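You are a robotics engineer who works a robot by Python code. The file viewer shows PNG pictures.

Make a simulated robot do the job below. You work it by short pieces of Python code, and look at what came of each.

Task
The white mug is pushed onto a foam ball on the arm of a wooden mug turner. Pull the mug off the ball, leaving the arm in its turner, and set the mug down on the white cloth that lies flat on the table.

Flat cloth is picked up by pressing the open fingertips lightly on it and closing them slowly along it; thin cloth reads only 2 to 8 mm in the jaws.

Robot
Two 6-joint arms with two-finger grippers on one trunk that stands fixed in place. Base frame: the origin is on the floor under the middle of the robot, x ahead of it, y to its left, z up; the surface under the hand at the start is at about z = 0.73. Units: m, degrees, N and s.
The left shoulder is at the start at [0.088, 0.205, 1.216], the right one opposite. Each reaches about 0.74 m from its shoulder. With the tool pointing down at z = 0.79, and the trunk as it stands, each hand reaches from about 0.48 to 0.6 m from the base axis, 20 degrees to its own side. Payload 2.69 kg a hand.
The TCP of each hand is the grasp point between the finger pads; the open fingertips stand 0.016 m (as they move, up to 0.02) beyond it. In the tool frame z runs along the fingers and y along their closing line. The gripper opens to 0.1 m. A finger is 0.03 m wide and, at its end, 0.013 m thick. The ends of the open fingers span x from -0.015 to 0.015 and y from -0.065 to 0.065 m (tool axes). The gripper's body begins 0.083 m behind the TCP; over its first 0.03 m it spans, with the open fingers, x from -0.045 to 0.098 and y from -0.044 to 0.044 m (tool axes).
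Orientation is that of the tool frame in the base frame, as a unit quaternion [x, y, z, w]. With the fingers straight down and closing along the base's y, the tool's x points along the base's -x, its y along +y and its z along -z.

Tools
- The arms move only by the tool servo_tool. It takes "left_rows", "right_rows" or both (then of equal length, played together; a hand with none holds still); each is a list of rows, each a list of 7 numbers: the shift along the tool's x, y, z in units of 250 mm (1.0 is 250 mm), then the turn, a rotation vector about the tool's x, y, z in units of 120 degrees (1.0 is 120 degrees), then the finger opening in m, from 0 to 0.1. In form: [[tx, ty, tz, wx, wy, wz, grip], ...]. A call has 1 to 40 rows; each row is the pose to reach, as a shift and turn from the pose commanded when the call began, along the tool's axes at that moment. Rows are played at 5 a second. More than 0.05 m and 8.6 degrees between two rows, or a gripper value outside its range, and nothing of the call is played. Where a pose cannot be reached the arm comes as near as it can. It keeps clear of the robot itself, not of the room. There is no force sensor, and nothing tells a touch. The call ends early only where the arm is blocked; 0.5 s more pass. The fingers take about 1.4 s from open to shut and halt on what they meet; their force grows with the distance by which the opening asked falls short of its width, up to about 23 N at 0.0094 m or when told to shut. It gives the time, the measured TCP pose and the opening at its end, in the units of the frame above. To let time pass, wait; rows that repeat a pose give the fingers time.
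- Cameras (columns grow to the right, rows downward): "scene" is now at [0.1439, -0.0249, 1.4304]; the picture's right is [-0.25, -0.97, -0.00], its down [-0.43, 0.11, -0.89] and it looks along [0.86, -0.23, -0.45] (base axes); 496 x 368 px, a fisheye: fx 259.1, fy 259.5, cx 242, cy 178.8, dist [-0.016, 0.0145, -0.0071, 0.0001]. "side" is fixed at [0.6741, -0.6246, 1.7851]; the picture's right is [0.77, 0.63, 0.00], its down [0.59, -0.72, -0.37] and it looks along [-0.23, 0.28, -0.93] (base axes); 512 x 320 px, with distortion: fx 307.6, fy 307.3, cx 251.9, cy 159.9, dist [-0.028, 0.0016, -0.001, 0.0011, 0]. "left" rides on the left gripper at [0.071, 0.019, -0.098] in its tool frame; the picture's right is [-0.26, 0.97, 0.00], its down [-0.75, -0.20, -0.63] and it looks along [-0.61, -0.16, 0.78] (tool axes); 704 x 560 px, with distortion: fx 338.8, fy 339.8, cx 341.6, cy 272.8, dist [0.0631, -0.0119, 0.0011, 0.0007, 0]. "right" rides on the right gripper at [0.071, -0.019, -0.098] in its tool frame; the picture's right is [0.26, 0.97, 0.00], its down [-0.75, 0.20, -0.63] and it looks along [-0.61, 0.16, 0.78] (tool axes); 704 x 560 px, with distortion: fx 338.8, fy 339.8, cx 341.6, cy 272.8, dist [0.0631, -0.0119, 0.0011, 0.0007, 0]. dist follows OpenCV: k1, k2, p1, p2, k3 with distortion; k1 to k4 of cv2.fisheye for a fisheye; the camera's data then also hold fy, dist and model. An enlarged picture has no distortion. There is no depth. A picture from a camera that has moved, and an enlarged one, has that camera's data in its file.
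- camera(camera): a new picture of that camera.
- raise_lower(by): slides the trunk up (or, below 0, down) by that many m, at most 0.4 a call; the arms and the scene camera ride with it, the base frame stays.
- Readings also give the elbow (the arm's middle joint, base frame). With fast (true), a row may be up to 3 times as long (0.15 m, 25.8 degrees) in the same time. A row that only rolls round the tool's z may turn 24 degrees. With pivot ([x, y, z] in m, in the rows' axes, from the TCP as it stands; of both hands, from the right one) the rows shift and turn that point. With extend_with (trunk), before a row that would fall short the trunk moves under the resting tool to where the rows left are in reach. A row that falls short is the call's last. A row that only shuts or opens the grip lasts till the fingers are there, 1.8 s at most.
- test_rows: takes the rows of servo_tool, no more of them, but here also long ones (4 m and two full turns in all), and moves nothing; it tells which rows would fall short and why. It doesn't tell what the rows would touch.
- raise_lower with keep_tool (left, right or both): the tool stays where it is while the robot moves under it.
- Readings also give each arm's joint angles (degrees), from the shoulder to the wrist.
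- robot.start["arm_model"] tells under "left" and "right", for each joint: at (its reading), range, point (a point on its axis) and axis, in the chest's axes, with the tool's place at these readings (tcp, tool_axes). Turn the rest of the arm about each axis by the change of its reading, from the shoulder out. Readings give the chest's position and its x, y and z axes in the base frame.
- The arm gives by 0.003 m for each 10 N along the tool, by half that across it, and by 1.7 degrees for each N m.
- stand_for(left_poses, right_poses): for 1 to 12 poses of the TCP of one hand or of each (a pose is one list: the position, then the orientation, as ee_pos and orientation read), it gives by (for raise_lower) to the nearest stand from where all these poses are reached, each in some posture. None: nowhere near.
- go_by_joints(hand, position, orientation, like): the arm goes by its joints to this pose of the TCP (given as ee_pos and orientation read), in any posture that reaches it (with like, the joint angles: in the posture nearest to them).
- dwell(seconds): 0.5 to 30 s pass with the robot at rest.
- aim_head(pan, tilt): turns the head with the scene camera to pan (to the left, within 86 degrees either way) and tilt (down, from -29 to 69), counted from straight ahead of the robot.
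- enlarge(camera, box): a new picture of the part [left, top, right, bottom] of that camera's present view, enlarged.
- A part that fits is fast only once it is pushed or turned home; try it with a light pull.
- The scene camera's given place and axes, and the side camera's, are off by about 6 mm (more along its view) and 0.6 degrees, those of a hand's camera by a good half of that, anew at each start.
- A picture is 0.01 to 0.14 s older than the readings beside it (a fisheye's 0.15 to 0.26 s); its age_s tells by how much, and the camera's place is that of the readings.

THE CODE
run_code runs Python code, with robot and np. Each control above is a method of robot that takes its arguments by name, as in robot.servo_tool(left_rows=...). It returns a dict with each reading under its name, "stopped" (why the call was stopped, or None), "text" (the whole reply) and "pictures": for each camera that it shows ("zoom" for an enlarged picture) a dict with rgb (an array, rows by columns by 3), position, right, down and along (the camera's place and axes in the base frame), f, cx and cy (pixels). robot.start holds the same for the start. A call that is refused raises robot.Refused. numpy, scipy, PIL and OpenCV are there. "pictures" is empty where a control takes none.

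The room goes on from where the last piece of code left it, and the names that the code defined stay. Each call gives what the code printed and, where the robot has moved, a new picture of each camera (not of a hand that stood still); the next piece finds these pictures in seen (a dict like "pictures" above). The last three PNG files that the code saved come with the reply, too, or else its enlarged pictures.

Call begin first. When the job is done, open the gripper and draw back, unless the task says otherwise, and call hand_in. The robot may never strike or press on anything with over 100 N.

Request:
begin()

```text
The code runs in /workdir/runs/start0.
clock: 0.0
left_ee_pos: [0.4917, -0.0887, 1.1747]
left_orientation: [0.0, 1.0, 0.0, 0.0]
left_width: 0.0998
left_joint angles: [111.8, -3.7, 0.0, 12.2, -153.8, 114.1, -147.4]
left_elbow: [0.3286, 0.0699, 1.3061]
right_ee_pos: [0.2371, -0.3, 1.1694]
right_orientation: [0.0, 1.0, 0.0, 0.002]
right_width: 0.1
right_joint angles: [34.7, 106.9, 0.0, 125.0, -55.0, 106.2, -134.4]
right_elbow: [0.1047, -0.4809, 1.2946]
trunk travel left (down, up): [-0.749, 0.191]
chest position: [0.0002, -0.0004, 1.1914]
chest axes: [[1.0, 0.0002, -0.0001], [-0.0002, 1.0, 0.0002], [0.0001, -0.0002, 1.0]]
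head pan, tilt: [-14.7, 26.6]
at 0 s; pictures: scene, right, left, side
```

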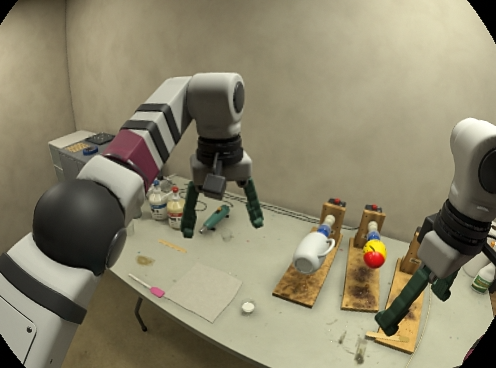

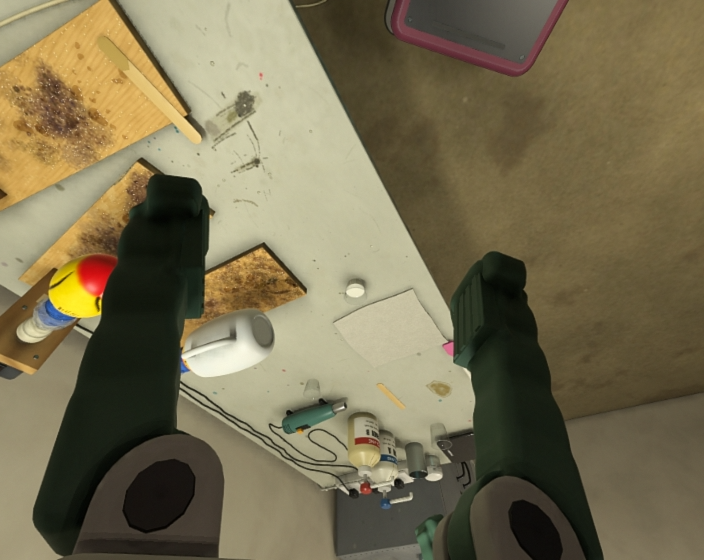

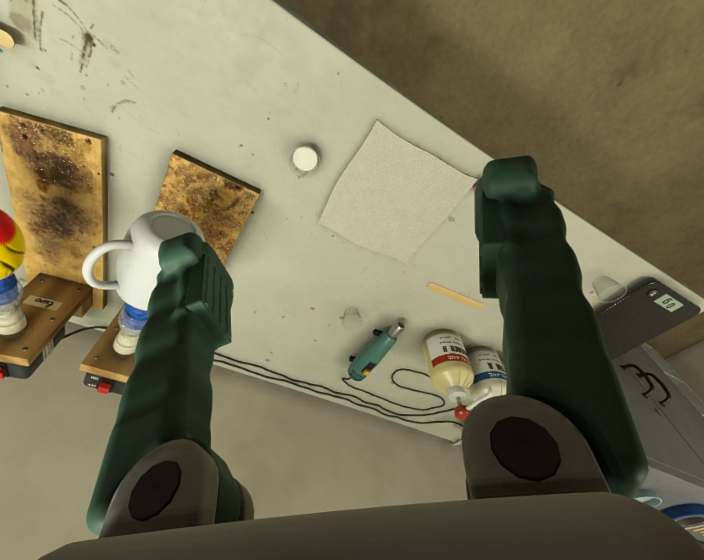

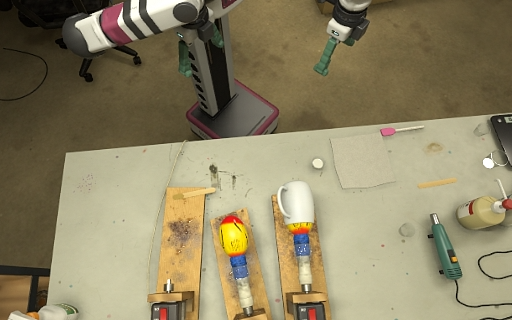

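```python
print(robot.start.keys())
for k,v in robot.start.items():
    if k not in ('pictures',): print(k, v)
for k,p in robot.start['pictures'].items(): print(k, {a:b for a,b in p.items() if a!='rgb'})
r=robot.enlarge(camera='side', box=[220,160,380,320])
r=robot.enlarge(camera='scene', box=[260,180,420,330])
r=robot.enlarge(camera='left', box=[0,130,300,430])
```

```text
dict_keys(['stopped', 'text', 'clock', 'left_ee_pos', 'left_orientation', 'left_width', 'left_joint angles', 'left_elbow', 'right_ee_pos', 'right_orientation', 'right_width', 'right_joint angles', 'right_elbow', 'trunk travel left (down, up)', 'chest position', 'chest axes', 'head pan, tilt', 'pictures', 'arm_model'])
stopped None
text clock: 0.0
left_ee_pos: [0.4917, -0.0887, 1.1747]
left_orientation: [0.0, 1.0, 0.0, 0.0]
left_width: 0.0998
left_joint angles: [111.8, -3.7, 0.0, 12.2, -153.8, 114.1, -147.4]
left_elbow: [0.3286, 0.0699, 1.3061]
right_ee_pos: [0.2371, -0.3, 1.1694]
right_orientation: [0.0, 1.0, 0.0, 0.002]
right_width: 0.1
right_joint angles: [34.7, 106.9, 0.0, 125.0, -55.0, 106.2, -134.4]
right_elbow: [0.1047, -0.4809, 1.2946]
trunk travel left (down, up): [-0.749, 0.191]
chest position: [0.0002, -0.0004, 1.1914]
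chest axes: [[1.0, 0.0002, -0.0001], [-0.0002, 1.0, 0.0002], [0.0001, -0.0002, 1.0]]
head pan, tilt: [-14.7, 26.6]
clock 0.0
left_ee_pos [0.4917, -0.0887, 1.1747]
left_orientation [0.0, 1.0, 0.0, 0.0]
left_width 0.0998
left_joint angles [111.8, -3.7, 0.0, 12.2, -153.8, 114.1, -147.4]
left_elbow [0.3286, 0.0699, 1.3061]
right_ee_pos [0.2371, -0.3, 1.1694]
right_orientation [0.0, 1.0, 0.0, 0.002]
right_width 0.1
right_joint angles [34.7, 106.9, 0.0, 125.0, -55.0, 106.2, -134.4]
right_elbow [0.1047, -0.4809, 1.2946]
trunk travel left (down, up) [-0.749, 0.191]
chest position [0.0002, -0.0004, 1.1914]
chest axes [[1.0, 0.0002, -0.0001], [-0.0002, 1.0, 0.0002], [0.0001, -0.0002, 1.0]]
head pan, tilt [-14.7, 26.6]
arm_model {'left': {'at': [111.8, -3.67, 0.0, 12.18, -153.84, 114.09, -147.41], 'range': [[-66.0, 170.0], [-23.0, 147.0], [0.0, 0.0], [2.0, 144.0], [-164.0, 164.0], [-115.0, 115.0], [-172.0, 172.0]], 'point': [[0.0698, 0.1483, 0.0], [0.0875, 0.2048, 0.0249], [0.1623, 0.1666, 0.0445], [0.3268, 0.0699, 0.1145], [0.3998, 0.0378, 0.1227], [0.4924, -0.0887, 0.1881], [0.4924, -0.0887, 0.1331]], 'axis': [[0.0, -0.9554, -0.2953], [-0.3715, -0.2742, 0.887], [0.0, 0.0, 0.0], [-0.3305, -0.8537, -0.4024], [-0.7697, 0.4905, -0.4086], [0.5374, 0.8433, 0.0], [-0.0004, 0.0002, 1.0]], 'slides': [False, False, False, False, False, False, False], 'tcp': [0.4925, -0.0887, -0.0169], 'tool_axes': [[-1.0, -0.0014, -0.0004], [-0.0014, 1.0, -0.0002], [0.0004, -0.0002, -1.0]]}, 'right': {'at': [34.74, 106.93, 0.0, 124.97, -55.05, 106.15, -134.44], 'range': [[-66.0, 170.0], [-23.0, 147.0], [0.0, 0.0], [2.0, 144.0], [-164.0, 164.0], [-115.0, 115.0], [-172.0, 172.0]], 'point': [[0.0698, -0.1478, 0.0001], [0.0807, -0.211, 0.0033], [0.0809, -0.2935, 0.0286], [0.104, -0.4815, 0.1024], [0.1676, -0.4487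, 0.1386], [0.2345, -0.2991, 0.1831], [0.2346, -0.2991, 0.1281]], 'axis': [[0.0, -0.9553, 0.2957], [-0.8216, -0.1685, -0.5445], [0.0, 0.0, 0.0], [-0.57, 0.2387, 0.7862], [0.6719, 0.6862, 0.2788], [-0.7142, 0.6999, -0.0016], [0.0016, -0.0007, -1.0]], 'slides': [False, False, False, False, False, False, False], 'tcp': [0.2348, -0.2992, -0.0219], 'tool_axes': [[-1.0, -0.0004, -0.0016], [-0.0004, 1.0, -0.0007], [0.0016, -0.0007, -1.0]]}}
scene {'position': array([ 0.1439, -0.0249,  1.4304]), 'right': array([-2.533e-01, -9.674e-01, -2.000e-04]), 'down': array([-0.4338,  0.1137, -0.8938]), 'along': array([ 0.8647, -0.2263, -0.4484]), 'f': 259.1, 'cx': 242.0, 'cy': 178.8, 'fy': 259.5, 'dist': array([-0.016 ,  0.0145, -0.0071,  0.0001]), 'model': 'fisheye', 'age_s': 0.26}
right {'position': array([ 0.1626, -0.3181,  1.2675]), 'right': array([-2.601e-01,  9.656e-01, -2.000e-04]), 'down': array([0.7488, 0.2018, 0.6313]), 'along': array([ 0.6096,  0.164 , -0.7755]), 'f': 338.8, 'cx': 341.6, 'cy': 272.8, 'fy': 339.8, 'dist': array([ 0.0631, -0.0119,  0.0011,  0.0007,  0.    ]), 'model': 'radial', 'age_s': 0.03}
left {'position': array([ 0.4203, -0.0717,  1.273 ]), 'right': array([2.565e-01, 9.666e-01, 7.000e-04]), 'down': array([ 0.7509, -0.1997,  0.6296]), 'along': array([ 0.6087, -0.1609, -0.777 ]), 'f': 338.8, 'cx': 341.6, 'cy': 272.8, 'fy': 339.8, 'dist': array([ 0.0631, -0.0119,  0.0011,  0.0007,  0.    ]), 'model': 'radial', 'age_s': 0.037}
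side {'position': array([ 0.6741, -0.6246,  1.7851]), 'right': array([0.7747, 0.6324, 0.    ]), 'down': array([ 0.5881, -0.7204, -0.3677]), 'along': array([-0.2325,  0.2849, -0.9299]), 'f': 307.6, 'cx': 251.9, 'cy': 159.9, 'fy': 307.3, 'dist': array([-0.028 ,  0.0016, -0.001 ,  0.0011,  0.    ]), 'model': 'radial', 'age_s': 0.042}
at 0 s; pictures: 002_zoom.png, 003_zoom.png, 004_zoom.png
```

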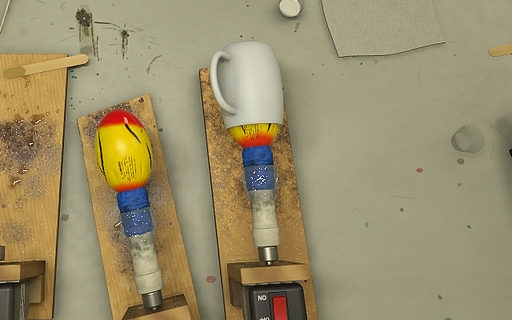

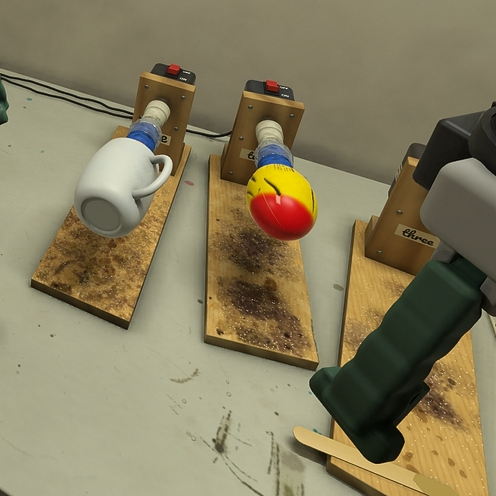

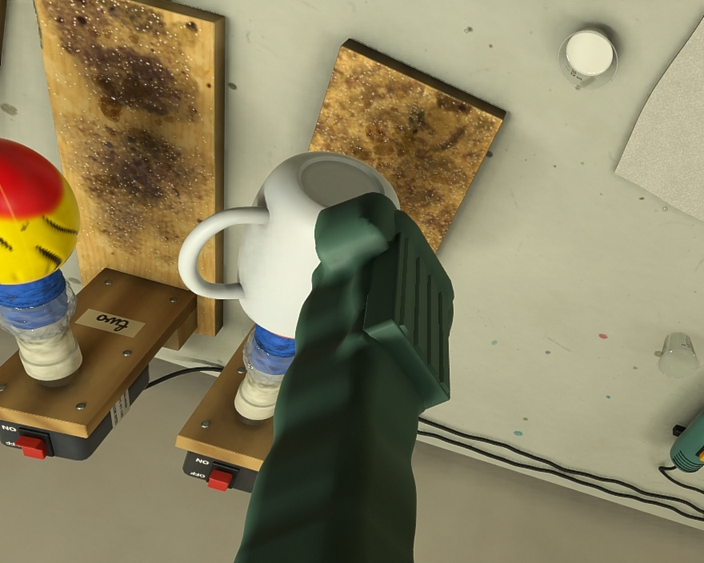

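```python
import cv2
from PIL import Image, ImageDraw
from scipy.spatial.transform import Rotation as Rot
np.set_printoptions(precision=4, suppress=True)
def Kmat(p): return np.array([[p['f'],0,p['cx']],[0,p.get('fy',p['f']),p['cy']],[0,0,1.]])
def Rcam(p): return np.array([p['right'],p['down'],p['along']]).T
def ray(p,uv):
    uv=np.array(uv,float).reshape(1,1,2)
    d=p.get('dist',None)
    if d is None or len(d)==0:
        n=np.array([(uv[0,0,0]-p['cx'])/p['f'],(uv[0,0,1]-p['cy'])/p.get('fy',p['f'])])
    elif p.get('model')=='fisheye':
        n=cv2.fisheye.undistortPoints(uv,Kmat(p),np.array(d,float)).ravel()
    else:
        n=cv2.undistortPoints(uv,Kmat(p),np.array(d,float)).ravel()
    v=Rcam(p)@np.array([n[0],n[1],1.]); return np.array(p['position'],float), v/np.linalg.norm(v)
def proj(p,X):
    X=np.atleast_2d(np.array(X,float)); c=(X-np.array(p['position']))@Rcam(p)
    d=p.get('dist',None)
    if d is None or len(d)==0:
        return np.stack([p['f']*c[:,0]/c[:,2]+p['cx'],p.get('fy',p['f'])*c[:,1]/c[:,2]+p['cy']],1)
    if p.get('model')=='fisheye':
        return cv2.fisheye.projectPoints(c.reshape(-1,1,3),np.zeros(3),np.zeros(3),Kmat(p),np.array(d,float))[0].reshape(-1,2)
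    return cv2.projectPoints(c.reshape(-1,1,3),np.zeros(3),np.zeros(3),Kmat(p),np.array(d,float))[0].reshape(-1,2)
def tri(obs):
    A=np.zeros((3,3));b=np.zeros(3);rs=[]
    for p,uv in obs:
        o,v=ray(p,uv);M=np.eye(3)-np.outer(v,v);A+=M;b+=M@o;rs.append((o,M))
    X=np.linalg.solve(A,b); return X,[round(float(np.linalg.norm(M@(X-o))),4) for o,M in rs]
def onz(p,uv,z):
    o,v=ray(p,uv);return o+v*(z-o[2])/v[2]
def zoom(cam,box):
    return robot.enlarge(camera=cam,box=box)['pictures']['zoom']
def meta(p): return {a:b for a,b in p.items() if a!='rgb'}
def save(p,name,scale=1,crop=None):
    im=Image.fromarray(p['rgb'] if isinstance(p,dict) else p)
    if crop: im=im.crop(crop)
    if scale!=1: im=im.resize((int(im.width*scale),int(im.height*scale)),Image.LANCZOS)
    im.save(name)
S0=robot.start['pictures']
zs=zoom('side',[250,170,350,320]); zc=zoom('scene',[270,190,370,310]); zr=zoom('right',[130,230,330,410])
for z in (zs,zc,zr): print(meta(z), z['rgb'].shape)
save(zs,'a.png',2);save(zc,'b.png',2);save(zr,'c.png',1)
```

```text
{'position': array([ 0.6741, -0.6246,  1.7851]), 'right': array([0.7747, 0.6324, 0.    ]), 'down': array([ 0.5881, -0.7204, -0.3677]), 'along': array([-0.2325,  0.2849, -0.9299]), 'f': 647.7, 'cx': 153.8, 'cy': -21.4, 'age_s': 0.042} (320, 512, 3)
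{'position': array([ 0.1439, -0.0249,  1.4304]), 'right': array([-0.2533, -0.9674, -0.0002]), 'down': array([-0.4338,  0.1137, -0.8938]), 'along': array([ 0.8647, -0.2263, -0.4484]), 'f': 867.1, 'cx': -60.0, 'cy': -37.9, 'age_s': 0.26} (496, 496, 3)
{'position': array([ 0.1626, -0.3181,  1.2675]), 'right': array([-0.2601,  0.9656, -0.0002]), 'down': array([0.7488, 0.2018, 0.6313]), 'along': array([ 0.6096,  0.164 , -0.7755]), 'f': 1072.1, 'cx': 698.0, 'cy': 134.9, 'age_s': 0.03} (563, 704, 3)
at 0 s; pictures: a.png, b.png, c.png
```

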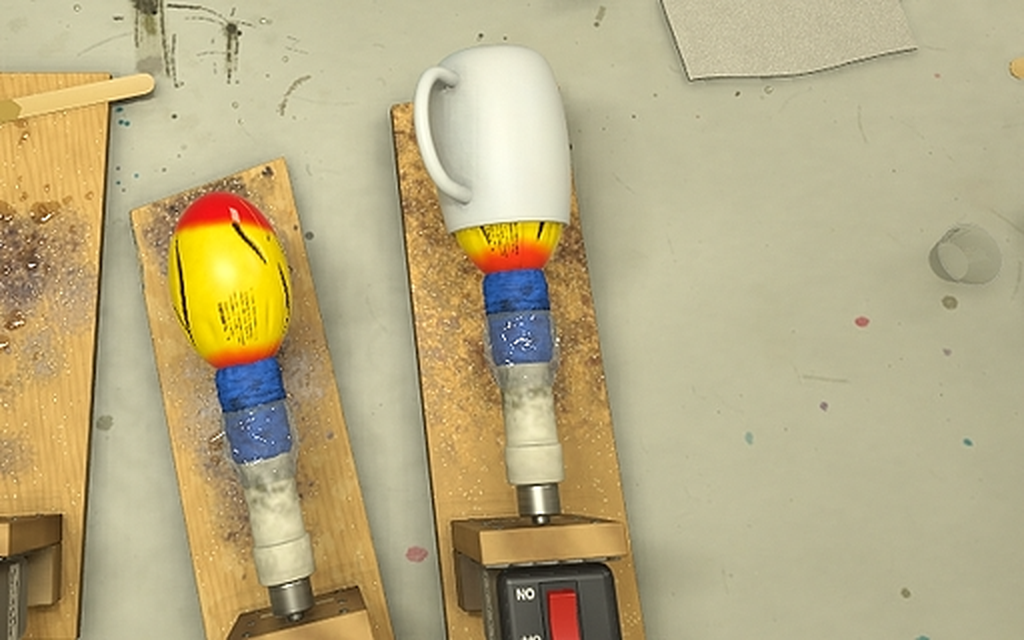

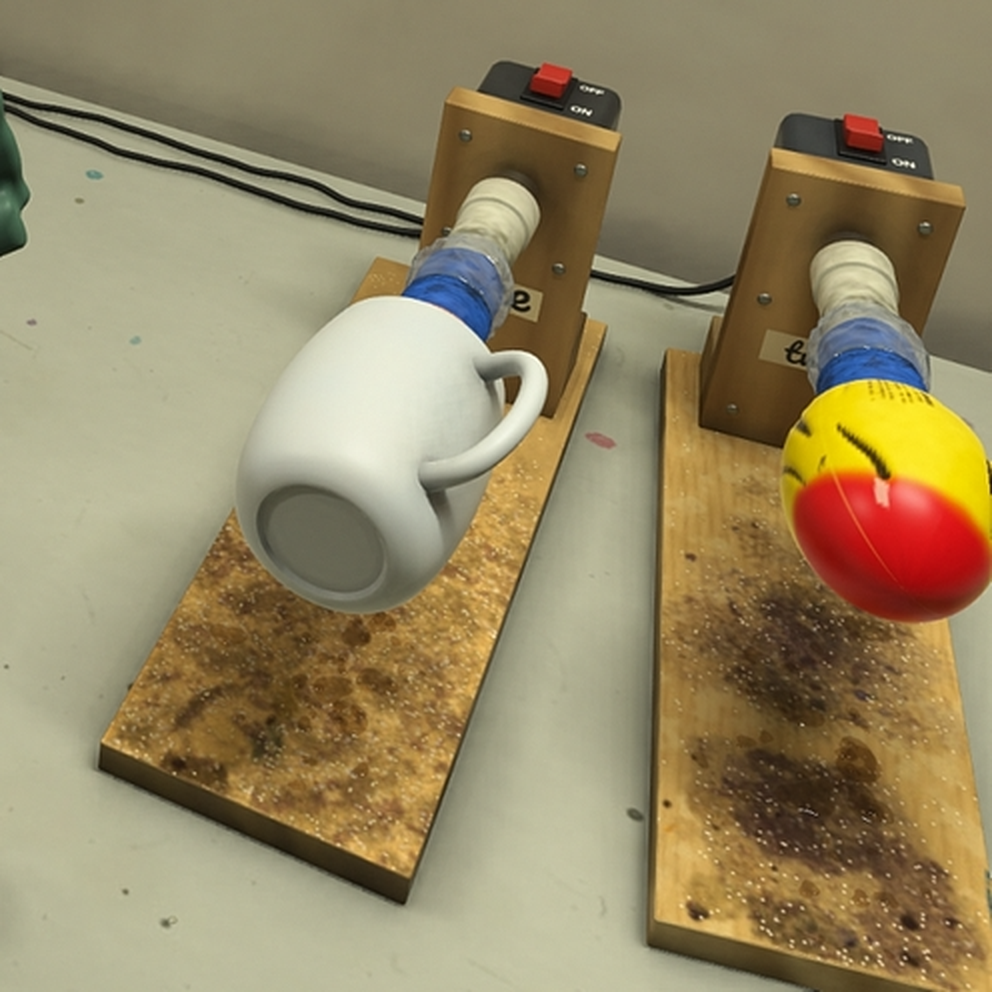

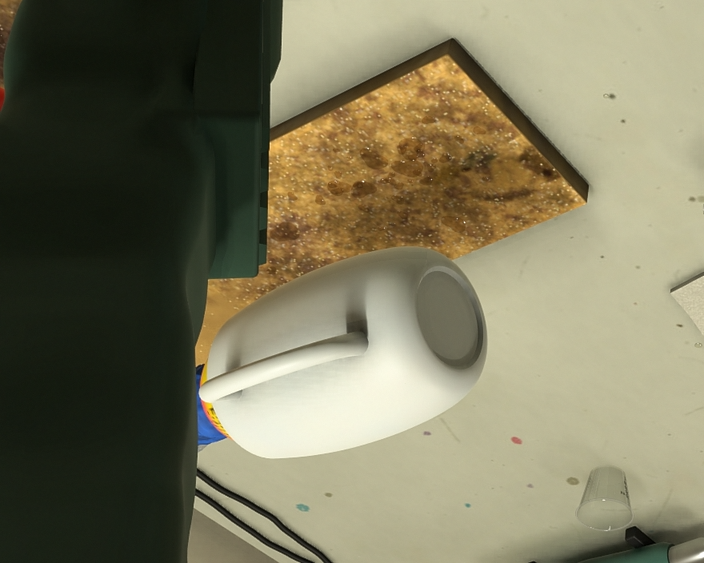

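```python
zl=zoom('left',[0,130,300,430])
h=lambda u,v:((u+.5)/2-.5,(v+.5)/2-.5)
print('base ctr',tri([(zc,h(322,538)),(zr,(450,318)),(zl,(339,186))]))
print('base ctr',tri([(zc,h(322,538)),(zr,(450,318))]))
print('board corner R top',tri([(zc,h(410,877)),(zr,(449,53)),(zl,(343,47)),(zs,h(392,105))]))
print('board corner L top',tri([(zc,h(101,747)),(zr,(587,202)),(zl,(503,121))]))
print('switch',tri([(zc,h(552,75)),(zl,(220,480)),(zs,h(563,610))]))
print('handle near foot',tri([(zc,h(425,475)),(zr,(363,343)),(zl,(268,216)),(zs,h(452,77))]))
print('handle far foot',tri([(zc,h(483,368)),(zl,(241,291)),(zs,h(467,195))]))
print('pipe end',tri([(zc,h(502,212)),(zl,(258,402)),(zs,h(537,483))]))
print('plate TL',tri([(zc,h(447,103)),(zs,h(626,522))]))
print('plate TR',tri([(zc,h(617,150)),(zs,h(481,533)),(zl,(177,436))]))
for nm,uv in [('a',(377,120)),('b',(319,222)),('c',(407,263)),('d',(478,178))]:
    print(nm,onz(S0['left'],uv,0.73))
for nm,uv in [('a',(330,138)),('b',(342,188)),('c',(397,181))]:
    print(nm,onz(S0['side'],uv,0.73))
print(tri([(S0['left'],(377,120)),(S0['side'],(330,138)),(S0['right'],(413,289)),(S0['scene'],(212,322))]))
print(tri([(S0['left'],(319,222)),(S0['side'],(342,188)),(S0['right'],(333,322)),(S0['scene'],(242,283))]))
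print('cap',tri([(S0['left'],(305,158)),(S0['side'],(317,163)),(S0['right'],(355,289)),(S0['scene'],(248,307))]))
```

```text
base ctr (array([ 0.5855, -0.3276,  0.9102]), [0.0075, 0.0046, 0.004])
base ctr (array([ 0.6008, -0.3303,  0.8959]), [0.004, 0.004])
board corner R top (array([ 0.5458, -0.3649,  0.7473]), [0.0055, 0.0031, 0.0081, 0.005])
board corner L top (array([ 0.6322, -0.2621,  0.7561]), [0.0085, 0.0049, 0.005])
switch (array([ 0.8336, -0.5909,  0.9324]), [0.0056, 0.0105, 0.0059])
handle near foot (array([ 0.5882, -0.3683,  0.9308]), [0.0052, 0.0034, 0.0074, 0.004])
handle far foot (array([ 0.642 , -0.4283,  0.9255]), [0.0045, 0.0096, 0.0069])
pipe end (array([ 0.7869, -0.5396,  0.8862]), [0.0071, 0.0113, 0.0065])
plate TL (array([ 0.8426, -0.5256,  0.9196]), [0.0018, 0.0018])
plate TR (array([ 0.7713, -0.588 ,  0.9267]), [0.0057, 0.0069, 0.0107])
a [ 0.5751 -0.0575  0.73  ]
b [ 0.7192 -0.1936  0.73  ]
c [ 0.855  -0.0506  0.73  ]
d [0.7082 0.087  0.73  ]
a [ 0.5836 -0.0444  0.73  ]
b [ 0.7275 -0.1818  0.73  ]
c [ 0.8679 -0.034   0.73  ]
(array([ 0.5797, -0.0504,  0.736 ]), [0.0094, 0.0051, 0.003, 0.0054])
(array([ 0.7239, -0.1846,  0.7305]), [0.0101, 0.0043, 0.0053, 0.0099])
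cap (array([ 0.6009, -0.1699,  0.749 ]), [0.009, 0.0043, 0.0029, 0.0064])
at 0 s; pictures: 008_zoom.png
```

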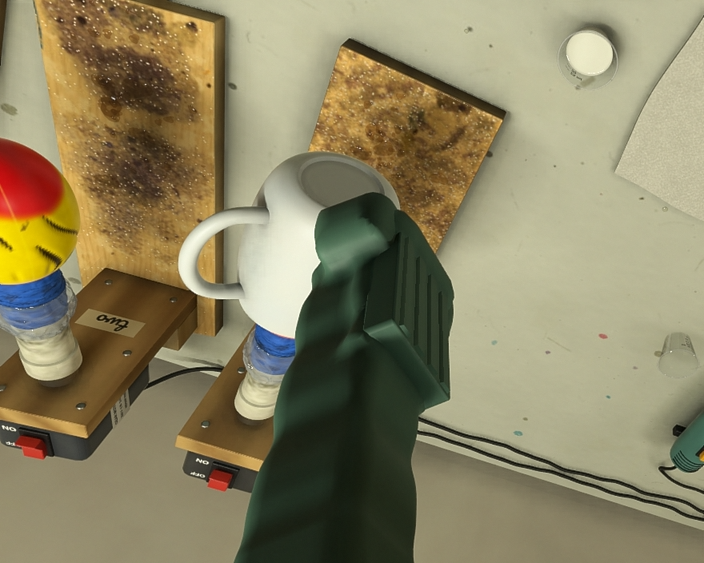

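```python
from scipy.optimize import least_squares, minimize
AM=robot.start['arm_model']
def fk(side,q,chest_z=1.1914,full=False):
    m=AM[side]; R=np.eye(3); t=np.zeros(3); pts=[]
    for i in range(7):
        p=np.array(m['point'][i]); ax=np.array(m['axis'][i])
        pts.append(R@p+t+[0,0,chest_z])
        if i==2: continue
        ax=ax/np.linalg.norm(ax)
        Ri=Rot.from_rotvec(ax*np.radians(q[i]-m['at'][i])).as_matrix()
        t=R@(p-Ri@p)+t; R=R@Ri
    P=R@np.array(m['tcp'])+t+[0,0,chest_z]
    T=R@np.array(m['tool_axes']).T
    return (P,T,np.array(pts)) if full else (P,T)
IDX=[0,1,3,4,5,6]
def q7(x):
    q=np.zeros(7);q[IDX]=x;return q
def bounds(side,marg=1):
    r=np.array(AM[side]['range'])[IDX];return r[:,0]+marg,r[:,1]-marg
def ik(side,P,T,cz,q0=None,n=12,marg=1,seed=0):
    lo,hi=bounds(side,marg);rng=np.random.default_rng(seed);out=[]
    def f(x):
        p,t=fk(side,q7(x),cz);return np.r_[p-P,0.2*Rot.from_matrix(t@T.T).as_rotvec()]
    starts=[np.clip(np.array(q0)[IDX],lo+1e-3,hi-1e-3)] if q0 is not None else [rng.uniform(lo,hi) for _ in range(n)]
    for x0 in starts:
        s=least_squares(f,x0,bounds=(lo,hi),max_nfev=60,x_scale=50)
        e=np.linalg.norm(s.fun)
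        if not any(np.abs(q7(s.x)-o[1]).max()<3 for o in out): out.append((e,q7(s.x)))
    out.sort(key=lambda o:o[0]);return out
a=np.array([0.69,-0.72,0]);a/=np.linalg.norm(a)
B=np.array([0.59,-0.33,0.90])
lo,hi=bounds('left',0)
rng=np.random.default_rng(0)
best=[]
for k in range(8):
    def f(x):
        p,t=fk('left',q7(x[:6]),x[6]); return np.r_[p-(B+0.06*a)]
    s=least_squares(f,np.r_[rng.uniform(lo,hi),1.0],bounds=(np.r_[lo,0.5],np.r_[hi,1.38]),x_scale=np.r_[[50]*6,0.3])
    p,t=fk('left',q7(s.x[:6]),s.x[6]);print(np.linalg.norm(s.fun).round(4),s.x.round(2),p,t[:,2],(p-B)@a)
```

```text
0.062 [ 100.47  -22.48    8.73 -164.      4.86  128.54    0.88] [ 0.5891 -0.3281  0.9   ] [ 0.7273 -0.6863  0.004 ] -0.002007347045420833
0.0587 [103.71 -23.    13.33 130.56  -0.04 -24.12   0.85] [ 0.5944 -0.3278  0.9   ] [ 0.6671 -0.7184  0.1972] 0.0014466943477085257
0.062 [ 100.47  -22.48    8.73 -164.      4.86   96.04    0.88] [ 0.5891 -0.3281  0.9   ] [ 0.7274 -0.6862  0.004 ] -0.002005897522175442
0.062 [ 100.47  -22.48    8.73 -164.      4.85   86.56    0.88] [ 0.5891 -0.3281  0.9   ] [ 0.7274 -0.6862  0.0041] -0.002005595322167518
0.0587 [103.72 -23.    13.33 130.57   0.01 144.61   0.85] [ 0.5944 -0.3278  0.9   ] [ 0.6676 -0.718   0.1971] 0.0014444133609686778
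0.0588 [ 103.72  -23.     13.32  130.47   -0.04 -130.78    0.85] [ 0.5944 -0.3278  0.9   ] [ 0.667  -0.7185  0.1972] 0.0014347604200032303
0.5326 [  9.96 147.   140.89 -58.34 -38.65 101.75   0.77] [0.3617 0.0859 0.9   ] [ 0.7093 -0.7008  0.0761] -0.4582353691668887
0.0588 [ 103.72  -23.     13.33  130.46   -0.04 -149.9     0.85] [ 0.5944 -0.3278  0.9   ] [ 0.667  -0.7185  0.1972] 0.001435679034688069
at 0 s; pictures: none, as the robot has not moved
```

```python
from scipy.spatial.transform import Slerp
last=robot.start
CMD={s:[np.array(last[s+'_ee_pos']),Rot.from_quat(last[s+'_orientation']).as_matrix(),0.1] for s in ('left','right')}
def pose(s,r=None):
    r=r or last
    return np.array(r[s+'_ee_pos']),Rot.from_quat(r[s+'_orientation']).as_matrix()
def sync(s):
    CMD[s][0],CMD[s][1]=pose(s)
def mkrows(s,wps,step=0.02,astep=5.,n=None):
    P0,R0,g0=CMD[s];rows=[];Pp,Rp=P0,R0
    for (P,R,g) in wps:
        P=np.array(P,float)
        rv=Rot.from_matrix(Rp.T@R).as_rotvec()
        k=n or max(1,int(np.ceil(np.linalg.norm(P-Pp)/step-1e-6)),int(np.ceil(np.degrees(np.linalg.norm(rv))/astep-1e-6)))
        for i in range(1,k+1):
            Pi=Pp+(P-Pp)*i/k;Ri=Rp@Rot.from_rotvec(rv*i/k).as_matrix()
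            rows.append(list(R0.T@(Pi-P0)/0.25)+list(np.degrees(Rot.from_matrix(R0.T@Ri).as_rotvec())/120)+[float(g)])
        Pp,Rp=P,R
    return [[float(x) for x in r] for r in rows]
def report(s):
    P,R=pose(s)
    print(s,'P',P,'err',(P-CMD[s][0]),'aerr',np.degrees(Rot.from_matrix(R@CMD[s][1].T).as_rotvec()).round(2),'w',last[s+'_width'],'q',last[s+'_joint angles'],'elb',last[s+'_elbow'],'cz',last['chest position'][2],'stopped',last['stopped'])
def move(s,P=None,R=None,g=None,step=0.02,astep=5.,hold=0,wps=None,**kw):
    global last
    if wps is None:
        wps=[(CMD[s][0] if P is None else np.array(P,float),CMD[s][1] if R is None else R,CMD[s][2] if g is None else g)]
    rows=mkrows(s,wps,step,astep); rows+= [rows[-1]]*hold
    assert len(rows)<=40,len(rows)
    last=robot.servo_tool(**{s+'_rows':rows},**kw)
    CMD[s]=[np.array(wps[-1][0],float),wps[-1][1],wps[-1][2]]
    report(s)
    if last['stopped']: print(last['text'])
    return last
def test(s,P,R,step=0.03,astep=7.):
    return robot.test_rows(**{s+'_rows':mkrows(s,[(P,R,CMD[s][2])],step,astep)})['text']
def cam(c): return robot.camera(camera=c)['pictures'][c]
def Rz(d): return Rot.from_euler('z',d,degrees=True).as_matrix()
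RD=Rot.from_quat([0,1,0,0]).as_matrix()
print(test('right',[0.42,-0.36,1.08],Rz(-20)@RD))
print(test('left',[0.45,0.12,1.15],RD))
```

```text
right hand would fall short: row 7, 8 (row 7: joint 2 at its end (1 is at the shoulder); short by 0.019 m and 2.0 degrees; the last pose is in reach with the trunk moved by 0.15 m; with extend_with the robot looks for a place from which the rows are in reach)
left hand would fall short: row 1, 2, 3, 4, 5, 6, 7, 8 (row 1: joint 5 at its end (1 is at the shoulder); short by 0.024 m and 0.0 degrees; no clear posture reaches the last pose from here; with extend_with the robot looks for a place from which the rows are in reach)
at 0 s; pictures: scene, side
```

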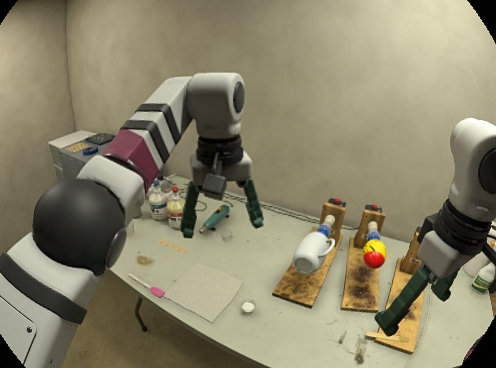

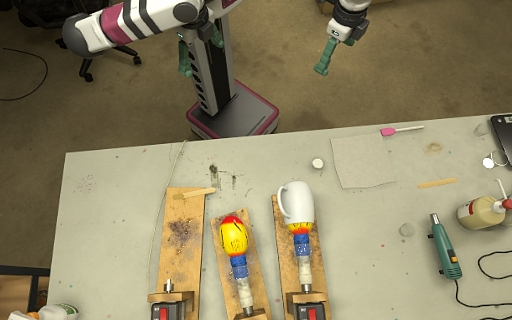

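```python
import time
up=np.array([0,0,1.])
def frame(a):
    l=np.cross(up,a);l/=np.linalg.norm(l);u=np.cross(a,l);return l,u   # l = left of axis, u = up
def grasp_R(a,phi,tau,flip):
    # phi: side the hand comes from (0 top, + from left, - from right); tau: + tool z leans along +a
    l,u=frame(a)
    z=-(np.cos(np.radians(phi))*u+np.sin(np.radians(phi))*l)
    x=a*flip
    y=np.cross(z,x)
    z2=z*np.cos(np.radians(tau))+a*np.sin(np.radians(tau))
    x2=np.cross(y,z2)
    return np.array([x2,y,z2]).T
C=B+0.055*a
def margin(side,q):
    r=np.array(AM[side]['range'])[IDX];x=q[IDX];return min((x-r[:,0]).min(),(r[:,1]-x).min())
t0=time.time()
for flip in (1,-1):
  for phi in (-90,-65,-45,-20,0,20):
    for tau in (-15,0,15):
        R=grasp_R(a,phi,tau,flip);W=C-0.205*R[:,2]
        res=[]
        for dz in (-0.05,0.03,0.12):
            cz=W[2]+dz
            o=ik('right',C,R,cz,n=4)
            res.append([(round(cz,2),q.round(0).astype(int).tolist()) for e,q in o if e<0.002])
        print(flip,phi,tau,W.round(2),[r for r in res if r])
print(time.time()-t0)
```

```text
1 -90 -15 [ 0.52 -0.55  0.9 ] []
1 -90 0 [ 0.48 -0.51  0.9 ] [[(np.float64(0.85), [50, 62, 0, 68, 117, -60, -136]), (np.float64(0.85), [55, 54, 0, 38, -60, 70, 17])], [(np.float64(0.93), [46, 50, 0, 38, -55, 68, 7]), (np.float64(0.93), [42, 59, 0, 67, 122, -57, -147])], [(np.float64(1.02), [39, 53, 0, 56, 126, -60, -163]), (np.float64(1.02), [43, 44, 0, 26, -52, 72, -9])]]
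1 -90 15 [ 0.45 -0.47  0.9 ] [[(np.float64(0.85), [42, 58, 0, 62, -67, 46, 35]), (np.float64(0.85), [39, 63, 0, 92, 89, -39, -106])], [(np.float64(0.93), [30, 58, 0, 92, 94, -34, -118]), (np.float64(0.93), [34, 52, 0, 63, -60, 42, 22])], [(np.float64(1.02), [25, 52, 0, 85, 105, -32, -139]), (np.float64(1.02), [28, 44, 0, 57, -53, 43, 3])]]
1 -65 -15 [ 0.54 -0.53  0.98] []
1 -65 0 [ 0.49 -0.5   0.99] [[(np.float64(0.94), [57, 55, 0, 34, -85, 80, 21]), (np.float64(0.94), [53, 57, 0, 68, 93, -77, -128])], [(np.float64(1.02), [49, 50, 0, 33, -81, 75, 13]), (np.float64(1.02), [44, 53, 0, 68, 93, -71, -135])], [(np.float64(1.11), [40, 47, 0, 58, 94, -67, -149]), (np.float64(1.11), [46, 44, 0, 20, -78, 72, -3])]]
1 -65 15 [ 0.46 -0.46  0.98] [[(np.float64(0.93), [42, 57, 0, 90, 75, -65, -107]), (np.float64(0.93), [45, 58, 0, 60, -91, 63, 42])], [(np.float64(1.01), [36, 53, 0, 60, -88, 56, 33]), (np.float64(1.01), [33, 52, 0, 90, 73, -58, -114])], [(np.float64(1.1), [28, 44, 0, 83, 73, -51, -126]), (np.float64(1.1), [31, 45, 0, 52, -84, 50, 18])]]
1 -45 -15 [ 0.56 -0.5   1.04] []
1 -45 0 [ 0.52 -0.47  1.04] [[(np.float64(0.99), [63, 52, 0, 27, -108, 87, 22])], [(np.float64(1.07), [55, 48, 0, 27, -105, 80, 16])], [(np.float64(1.16), [56, 42, 0, 6, -102, 70, -3])]]
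1 -45 15 [ 0.49 -0.43  1.04] [[(np.float64(0.99), [48, 48, 0, 85, 59, -86, -113]), (np.float64(0.99), [51, 54, 0, 57, -112, 77, 43])], [(np.float64(1.07), [42, 50, 0, 56, -111, 69, 38]), (np.float64(1.07), [39, 43, 0, 84, 56, -77, -117])], [(np.float64(1.16), [34, 37, 0, 76, 52, -67, -126]), (np.float64(1.16), [37, 43, 0, 48, -109, 58, 26])]]
1 -20 -15 [ 0.62 -0.45  1.09] []
1 -20 0 [ 0.58 -0.42  1.09] []
1 -20 15 [ 0.54 -0.38  1.09] [[(np.float64(1.04), [61, 46, 0, 48, -140, 93, 38])], [(np.float64(1.12), [53, 43, 0, 47, -140, 83, 37])], [(np.float64(1.21), [48, 38, 0, 37, -140, 69, 31])]]
1 0 -15 [ 0.66 -0.41  1.1 ] []
1 0 0 [ 0.63 -0.37  1.1 ] []
1 0 15 [ 0.59 -0.33  1.1 ] []
1 20 -15 [ 0.71 -0.36  1.09] []
1 20 0 [ 0.68 -0.32  1.09] []
1 20 15 [ 0.64 -0.28  1.09] []
-1 -90 -15 [ 0.52 -0.55  0.9 ] []
-1 -90 0 [ 0.48 -0.51  0.9 ] [[(np.float64(0.85), [55, 54, 0, 38, -60, 70, -163])], [(np.float64(1.02), [43, 44, 0, 26, -52, 72, 171])]]
-1 -90 15 [ 0.45 -0.47  0.9 ] [[(np.float64(0.85), [42, 58, 0, 62, -67, 46, -145])], [(np.float64(0.93), [34, 52, 0, 63, -60, 42, -158])]]
-1 -65 -15 [ 0.54 -0.53  0.98] []
-1 -65 0 [ 0.49 -0.5   0.99] [[(np.float64(0.94), [57, 55, 0, 34, -85, 80, -159]), (np.float64(0.94), [53, 57, 0, 68, 93, -77, 52])], [(np.float64(1.02), [44, 53, 0, 67, 93, -71, 45]), (np.float64(1.02), [49, 50, 0, 33, -81, 75, -167])], [(np.float64(1.11), [40, 47, 0, 58, 94, -68, 31])]]
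-1 -65 15 [ 0.46 -0.46  0.98] [[(np.float64(0.93), [45, 58, 0, 60, -91, 63, -138]), (np.float64(0.93), [42, 57, 0, 90, 75, -65, 73])], [(np.float64(1.01), [33, 52, 0, 90, 73, -58, 66]), (np.float64(1.01), [36, 53, 0, 60, -88, 56, -147])], [(np.float64(1.1), [28, 44, 0, 83, 73, -51, 54]), (np.float64(1.1), [31, 45, 0, 52, -84, 50, -162])]]
-1 -45 -15 [ 0.56 -0.5   1.04] []
-1 -45 0 [ 0.52 -0.47  1.04] [[(np.float64(0.99), [64, 52, 0, 27, -108, 87, -158])], [(np.float64(1.07), [55, 48, 0, 27, -105, 80, -164])]]
-1 -45 15 [ 0.49 -0.43  1.04] [[(np.float64(0.99), [51, 54, 0, 57, -112, 77, -137])], [(np.float64(1.07), [42, 50, 0, 56, -111, 69, -142])], [(np.float64(1.16), [37, 43, 0, 48, -109, 58, -154])]]
-1 -20 -15 [ 0.62 -0.45  1.09] []
-1 -20 0 [ 0.58 -0.42  1.09] []
-1 -20 15 [ 0.54 -0.38  1.09] [[(np.float64(1.04), [61, 46, 0, 48, -140, 93, -142])], [(np.float64(1.12), [53, 43, 0, 47, -140, 83, -143])], [(np.float64(1.21), [49, 38, 0, 37, -140, 69, -149])]]
-1 0 -15 [ 0.66 -0.41  1.1 ] []
-1 0 0 [ 0.63 -0.37  1.1 ] []
-1 0 15 [ 0.59 -0.33  1.1 ] []
-1 20 -15 [ 0.71 -0.36  1.09] []
-1 20 0 [ 0.68 -0.32  1.09] []
-1 20 15 [ 0.64 -0.28  1.09] []
52.79263663291931
at 0 s; pictures: none, as the robot has not moved
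```

```python
Rg=grasp_R(a,-42,0,1)
for P in ([0.50,-0.42,1.06],[0.48,-0.38,1.08],[0.52,-0.40,1.04],[0.5,-0.44,1.1]):
    for cz in (1.19,1.12):
        o=ik('right',np.array(P),Rg,cz,q0=[55,48,0,27,-105,80,16])
        print(P,cz,[(round(e,4),q.round(0).tolist()) for e,q in o])
for s in ('left','right'):
    p,t=fk(s,last[s+'_joint angles']);print(s,p,last[s+'_ee_pos'])
z2=zoom('side',[200,190,280,290])
print('ball2',tri([(S0['side'],(233,237)),(S0['scene'],(374,253)),(S0['right'],(80,287))]))
for uv in [(68,152),(270,134),(490,116)]: print(onz(S0['side'],uv,0.73))
```

```text
[0.5, -0.42, 1.06] 1.19 [(np.float64(0.0), [28.0, 70.0, 0.0, 64.0, -81.0, 84.0, 33.0])]
[0.5, -0.42, 1.06] 1.12 [(np.float64(0.0), [38.0, 74.0, 0.0, 61.0, -82.0, 92.0, 37.0])]
[0.48, -0.38, 1.08] 1.19 [(np.float64(0.0), [23.0, 74.0, 0.0, 79.0, -78.0, 80.0, 44.0])]
[0.48, -0.38, 1.08] 1.12 [(np.float64(0.0), [35.0, 77.0, 0.0, 75.0, -78.0, 89.0, 49.0])]
[0.52, -0.4, 1.04] 1.19 [(np.float64(0.0), [30.0, 65.0, 0.0, 64.0, -87.0, 83.0, 34.0])]
[0.52, -0.4, 1.04] 1.12 [(np.float64(0.0), [40.0, 68.0, 0.0, 62.0, -87.0, 91.0, 39.0])]
[0.5, -0.44, 1.1] 1.19 [(np.float64(0.0), [35.0, 73.0, 0.0, 57.0, -82.0, 90.0, 31.0])]
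[0.5, -0.44, 1.1] 1.12 [(np.float64(0.0), [48.0, 74.0, 0.0, 52.0, -87.0, 100.0, 34.0])]
left [ 0.4923 -0.089   1.1745] [0.4917, -0.0887, 1.1747]
right [ 0.2344 -0.2992  1.1693] [0.2371, -0.3, 1.1694]
ball2 (array([ 0.5597, -0.5716,  0.9042]), [0.0027, 0.009, 0.011])
[-0.147  -0.7155  0.73  ]
[ 0.3965 -0.1753  0.73  ]
[1.0242 0.441  0.73  ]
at 0 s; pictures: 012_zoom.png
```

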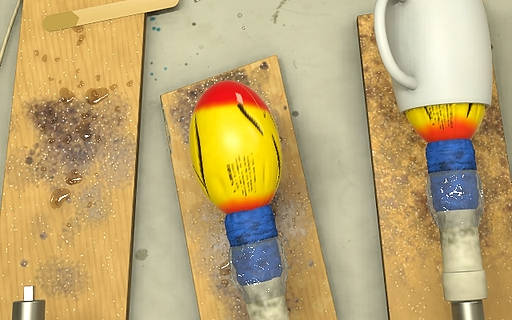

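```python
def goj(s,P,R,like=None):
    global last
    kw={} if like is None else {'like':[float(x) for x in like]}
    last=robot.go_by_joints(hand=s,position=[float(x) for x in P],orientation=[float(x) for x in Rot.from_matrix(R).as_quat()],**kw)
    CMD[s][0]=np.array(P,float);CMD[s][1]=R;report(s)
goj('right',[0.52,-0.42,1.09],Rg,like=[35,70,0,57,-85,88,32])
V1=cam('right')
print(meta(V1))
```

```text
right P [ 0.5188 -0.4217  1.09  ] err [-0.0012 -0.0017  0.    ] aerr [ 0.2   0.29 -0.08] w 0.1 q [37.5, 68.2, 0.0, 57.6, -86.8, 89.7, 33.0] elb [0.2141, -0.4627, 1.1425] cz 1.1917 stopped None
{'position': array([ 0.5323, -0.5074,  1.1753]), 'right': array([-0.3426, -0.681 , -0.6473]), 'down': array([-0.9299,  0.1477,  0.3368]), 'along': array([-0.1337,  0.7173, -0.6838]), 'f': 338.8, 'cx': 341.6, 'cy': 272.8, 'fy': 339.8, 'dist': array([ 0.0631, -0.0119,  0.0011,  0.0007,  0.    ]), 'model': 'radial', 'age_s': 0.055}
at 3 s; pictures: scene, right, side
```

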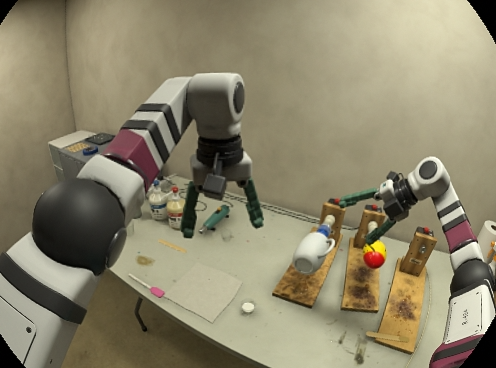

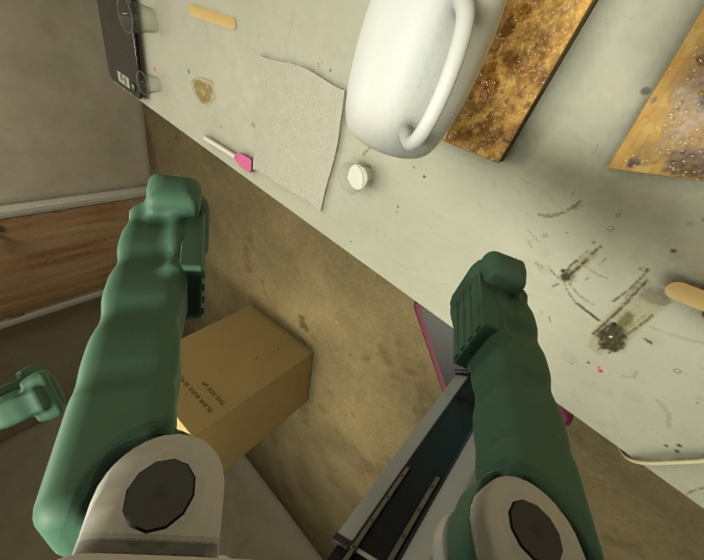

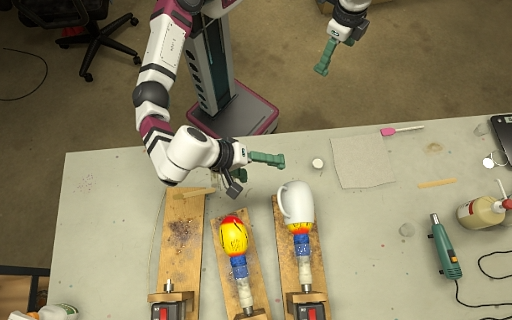

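```python
R1=grasp_R(a,-42,38,1)
print(test('right',[0.55,-0.44,1.05],R1))
move('right',[0.55,-0.44,1.05],R1)
V2=cam('right'); save(V2,'a.png',1.5)
R2=grasp_R(a,-5,48,1)
print(test('right',[0.60,-0.36,1.07],R2))
```

```text
every row is in reach
right P [ 0.55   -0.4395  1.0507] err [0.     0.0005 0.0007] aerr [-0.14 -0.22 -0.34] w 0.1 q [19.4, 70.5, 0.0, 90.6, -120.7, 55.5, 69.9] elb [0.1595, -0.4798, 1.1133] cz 1.1917 stopped None
right hand would fall short: row 5, 6 (row 5: joint 4 at its end (1 is at the shoulder); short by 0.004 m and 1.0 degrees; another posture of the arm reaches the last pose; with extend_with the robot looks for a place from which the rows are in reach)
at 5 s; pictures: scene, right, side, a.png
```

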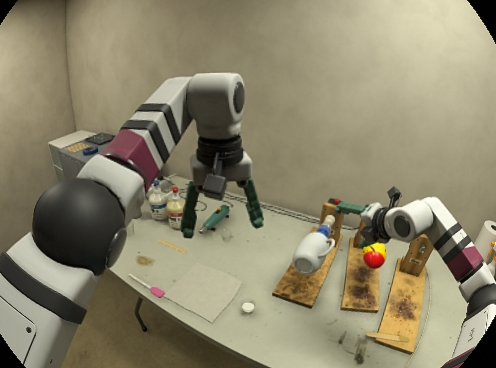

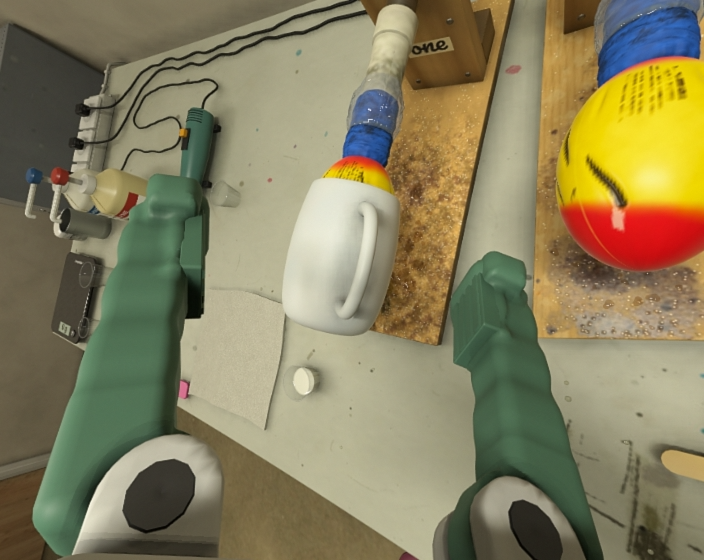

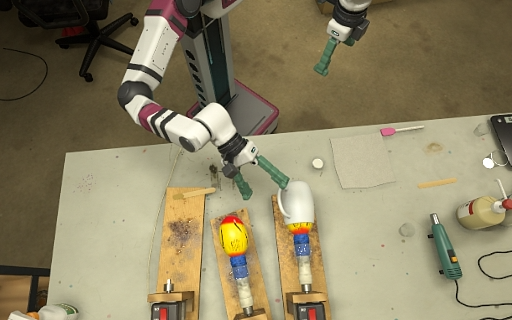

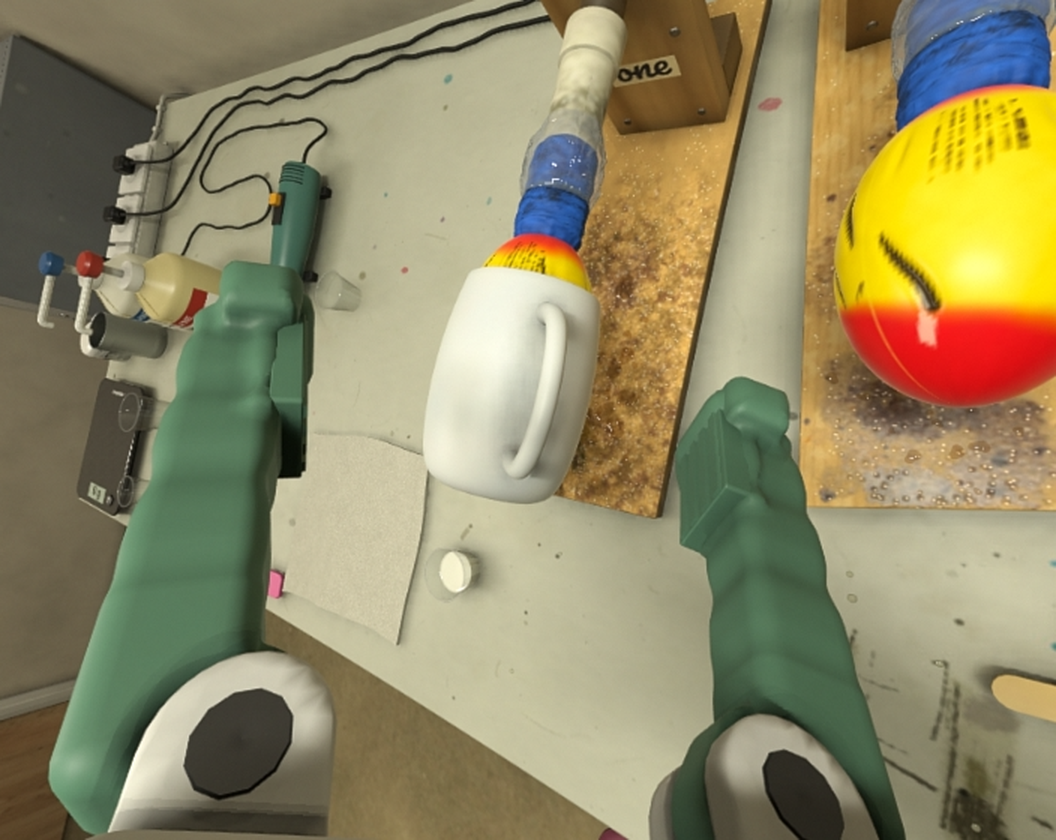

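```python
Z2=zoom('right',[200,0,520,360])
R2=grasp_R(a,-12,40,1)
print(test('right',[0.62,-0.385,1.05],R2))
move('right',[0.62,-0.385,1.05],R2)
V3=cam('right'); save(V3,'a.png',1.5)
```

```text
every row is in reach
right P [ 0.6197 -0.3863  1.0513] err [-0.0003 -0.0013  0.0013] aerr [-0.04  0.2   0.05] w 0.1 q [49.4, 42.9, 0.0, 78.3, -161.9, 94.1, 48.2] elb [0.2974, -0.3714, 1.0948] cz 1.1917 stopped None
at 7 s; pictures: scene, right, side, a.png
```

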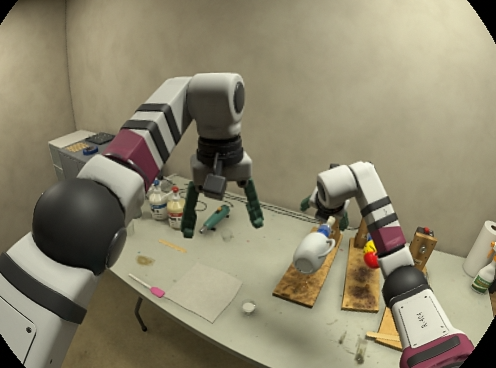

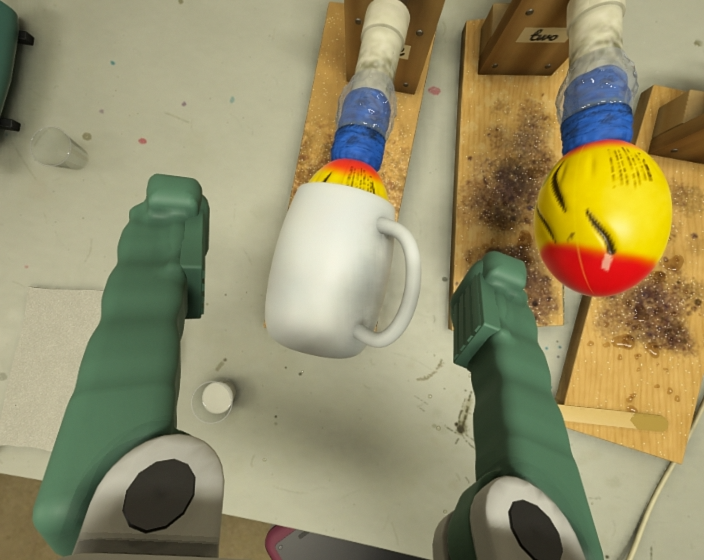

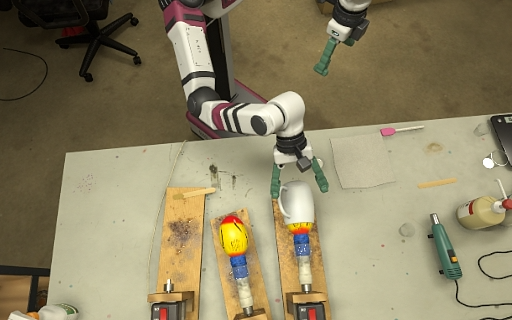

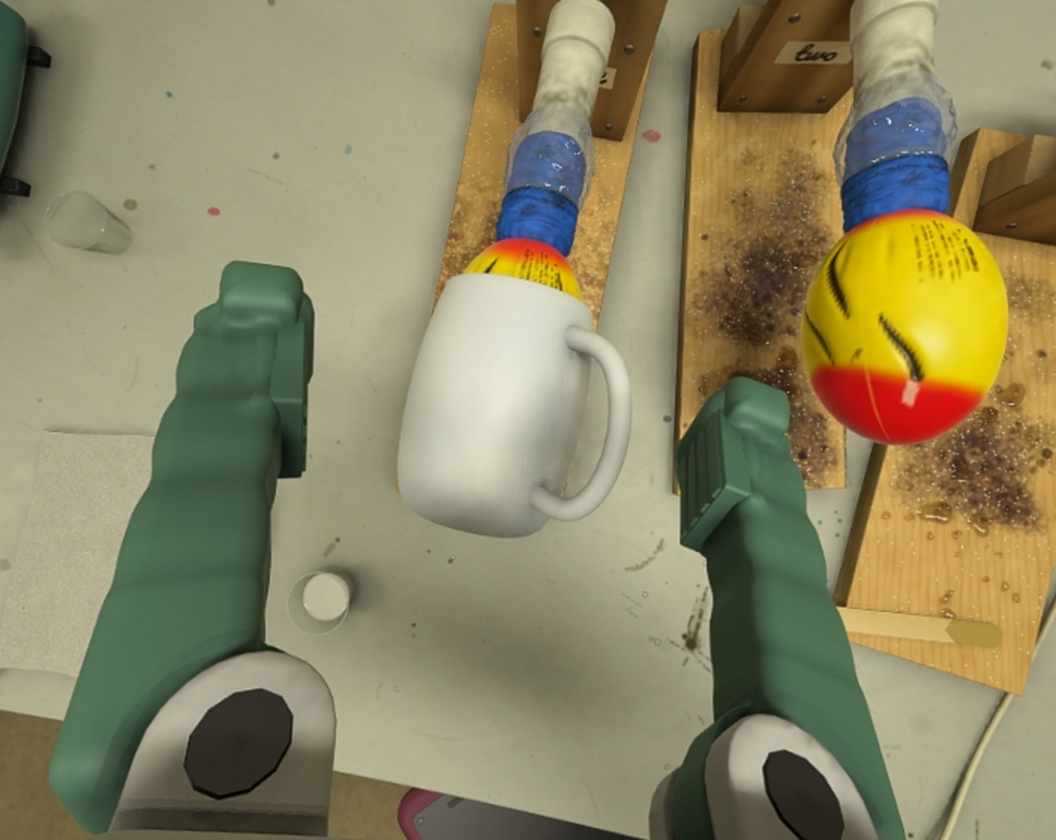

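```python
Z3=zoom('right',[200,0,520,380])
Z3b=zoom('right',[60,30,280,200])
save(Z2,'a.png',1.6);save(Z3,'b.png',1.6);save(Z3b,'c.png',1)
print(meta(Z2),meta(Z3))
for nm,ob in {'R1':[(V3,(143,141)),(V2,(270,180))],'R2':[(V3,(434,90)),(V2,(513,69))],'T1':[(V3,(112,63)),(V2,(298,52))],'T2':[(V3,(232,100)),(V2,(325,134))],'P1':[(V3,(184,104)),(V2,(295,146))]}.items():
    X,e=tri(ob);print(nm,X,e,'zs',proj(zs,X)*2,'zc',proj(zc,X)*2,'zr',proj(zr,X),'zl',proj(zl,X),'V1',proj(V1,X))
```

```text
{'position': array([ 0.498 , -0.4827,  1.1534]), 'right': array([-0.4542, -0.7159, -0.5302]), 'down': array([-0.7986,  0.591 , -0.114 ]), 'along': array([ 0.395 ,  0.3716, -0.8401]), 'f': 544.8, 'cx': 323.7, 'cy': 424.1, 'age_s': 0.054} {'position': array([ 0.6095, -0.3848,  1.1744]), 'right': array([-0.57  , -0.8208, -0.0369]), 'down': array([-0.8199,  0.5712, -0.0386]), 'along': array([ 0.0528,  0.0082, -0.9986]), 'f': 515.9, 'cx': 325.3, 'cy': 401.5, 'age_s': 0.025}
R1 [ 0.9266 -0.2641  0.7309] [0.0005, 0.0005] zs [[843.3242 306.7933]] zc [[-64.7225 353.2527]] zr [[521.6834 428.9047]] zl [[610.6112 334.2853]] V1 [[ 330.8332 -132.6971]]
R2 [ 0.7593 -0.6153  0.7298] [0.0002, 0.0002] zs [[404.252  536.8288]] zc [[615.0861 441.1419]] zr [[ 50.6083 204.3481]] zl [[262.7442 287.6591]] V1 [[ 815.7057 -354.5165]]
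T1 [ 0.7234 -0.4101  1.0204] [0.0593, 0.0593] zs [[603.6098 222.2686]] zc [[387.4583  84.3582]] zr [[212.7425 642.2556]] zl [[288.3616 470.5628]] V1 [[ 265.7526 -251.403 ]]
T2 [ 0.901  -0.392   0.7356] [0.0003, 0.0003] zs [[730.3169 417.7157]] zc [[150.2209 338.7457]] zr [[366.088  389.8333]] zl [[500.3203 342.0146]] V1 [[ 429.0937 -245.3491]]
P1 [ 0.9365 -0.3368  0.7308] [0.0001, 0.0001] zs [[805.9741 390.1452]] zc [[ 43.9838 323.0597]] zr [[432.3399 421.8957]] zl [[555.4775 350.9121]] V1 [[ 374.3398 -216.377 ]]
at 7 s; pictures: a.png, b.png, c.png
```

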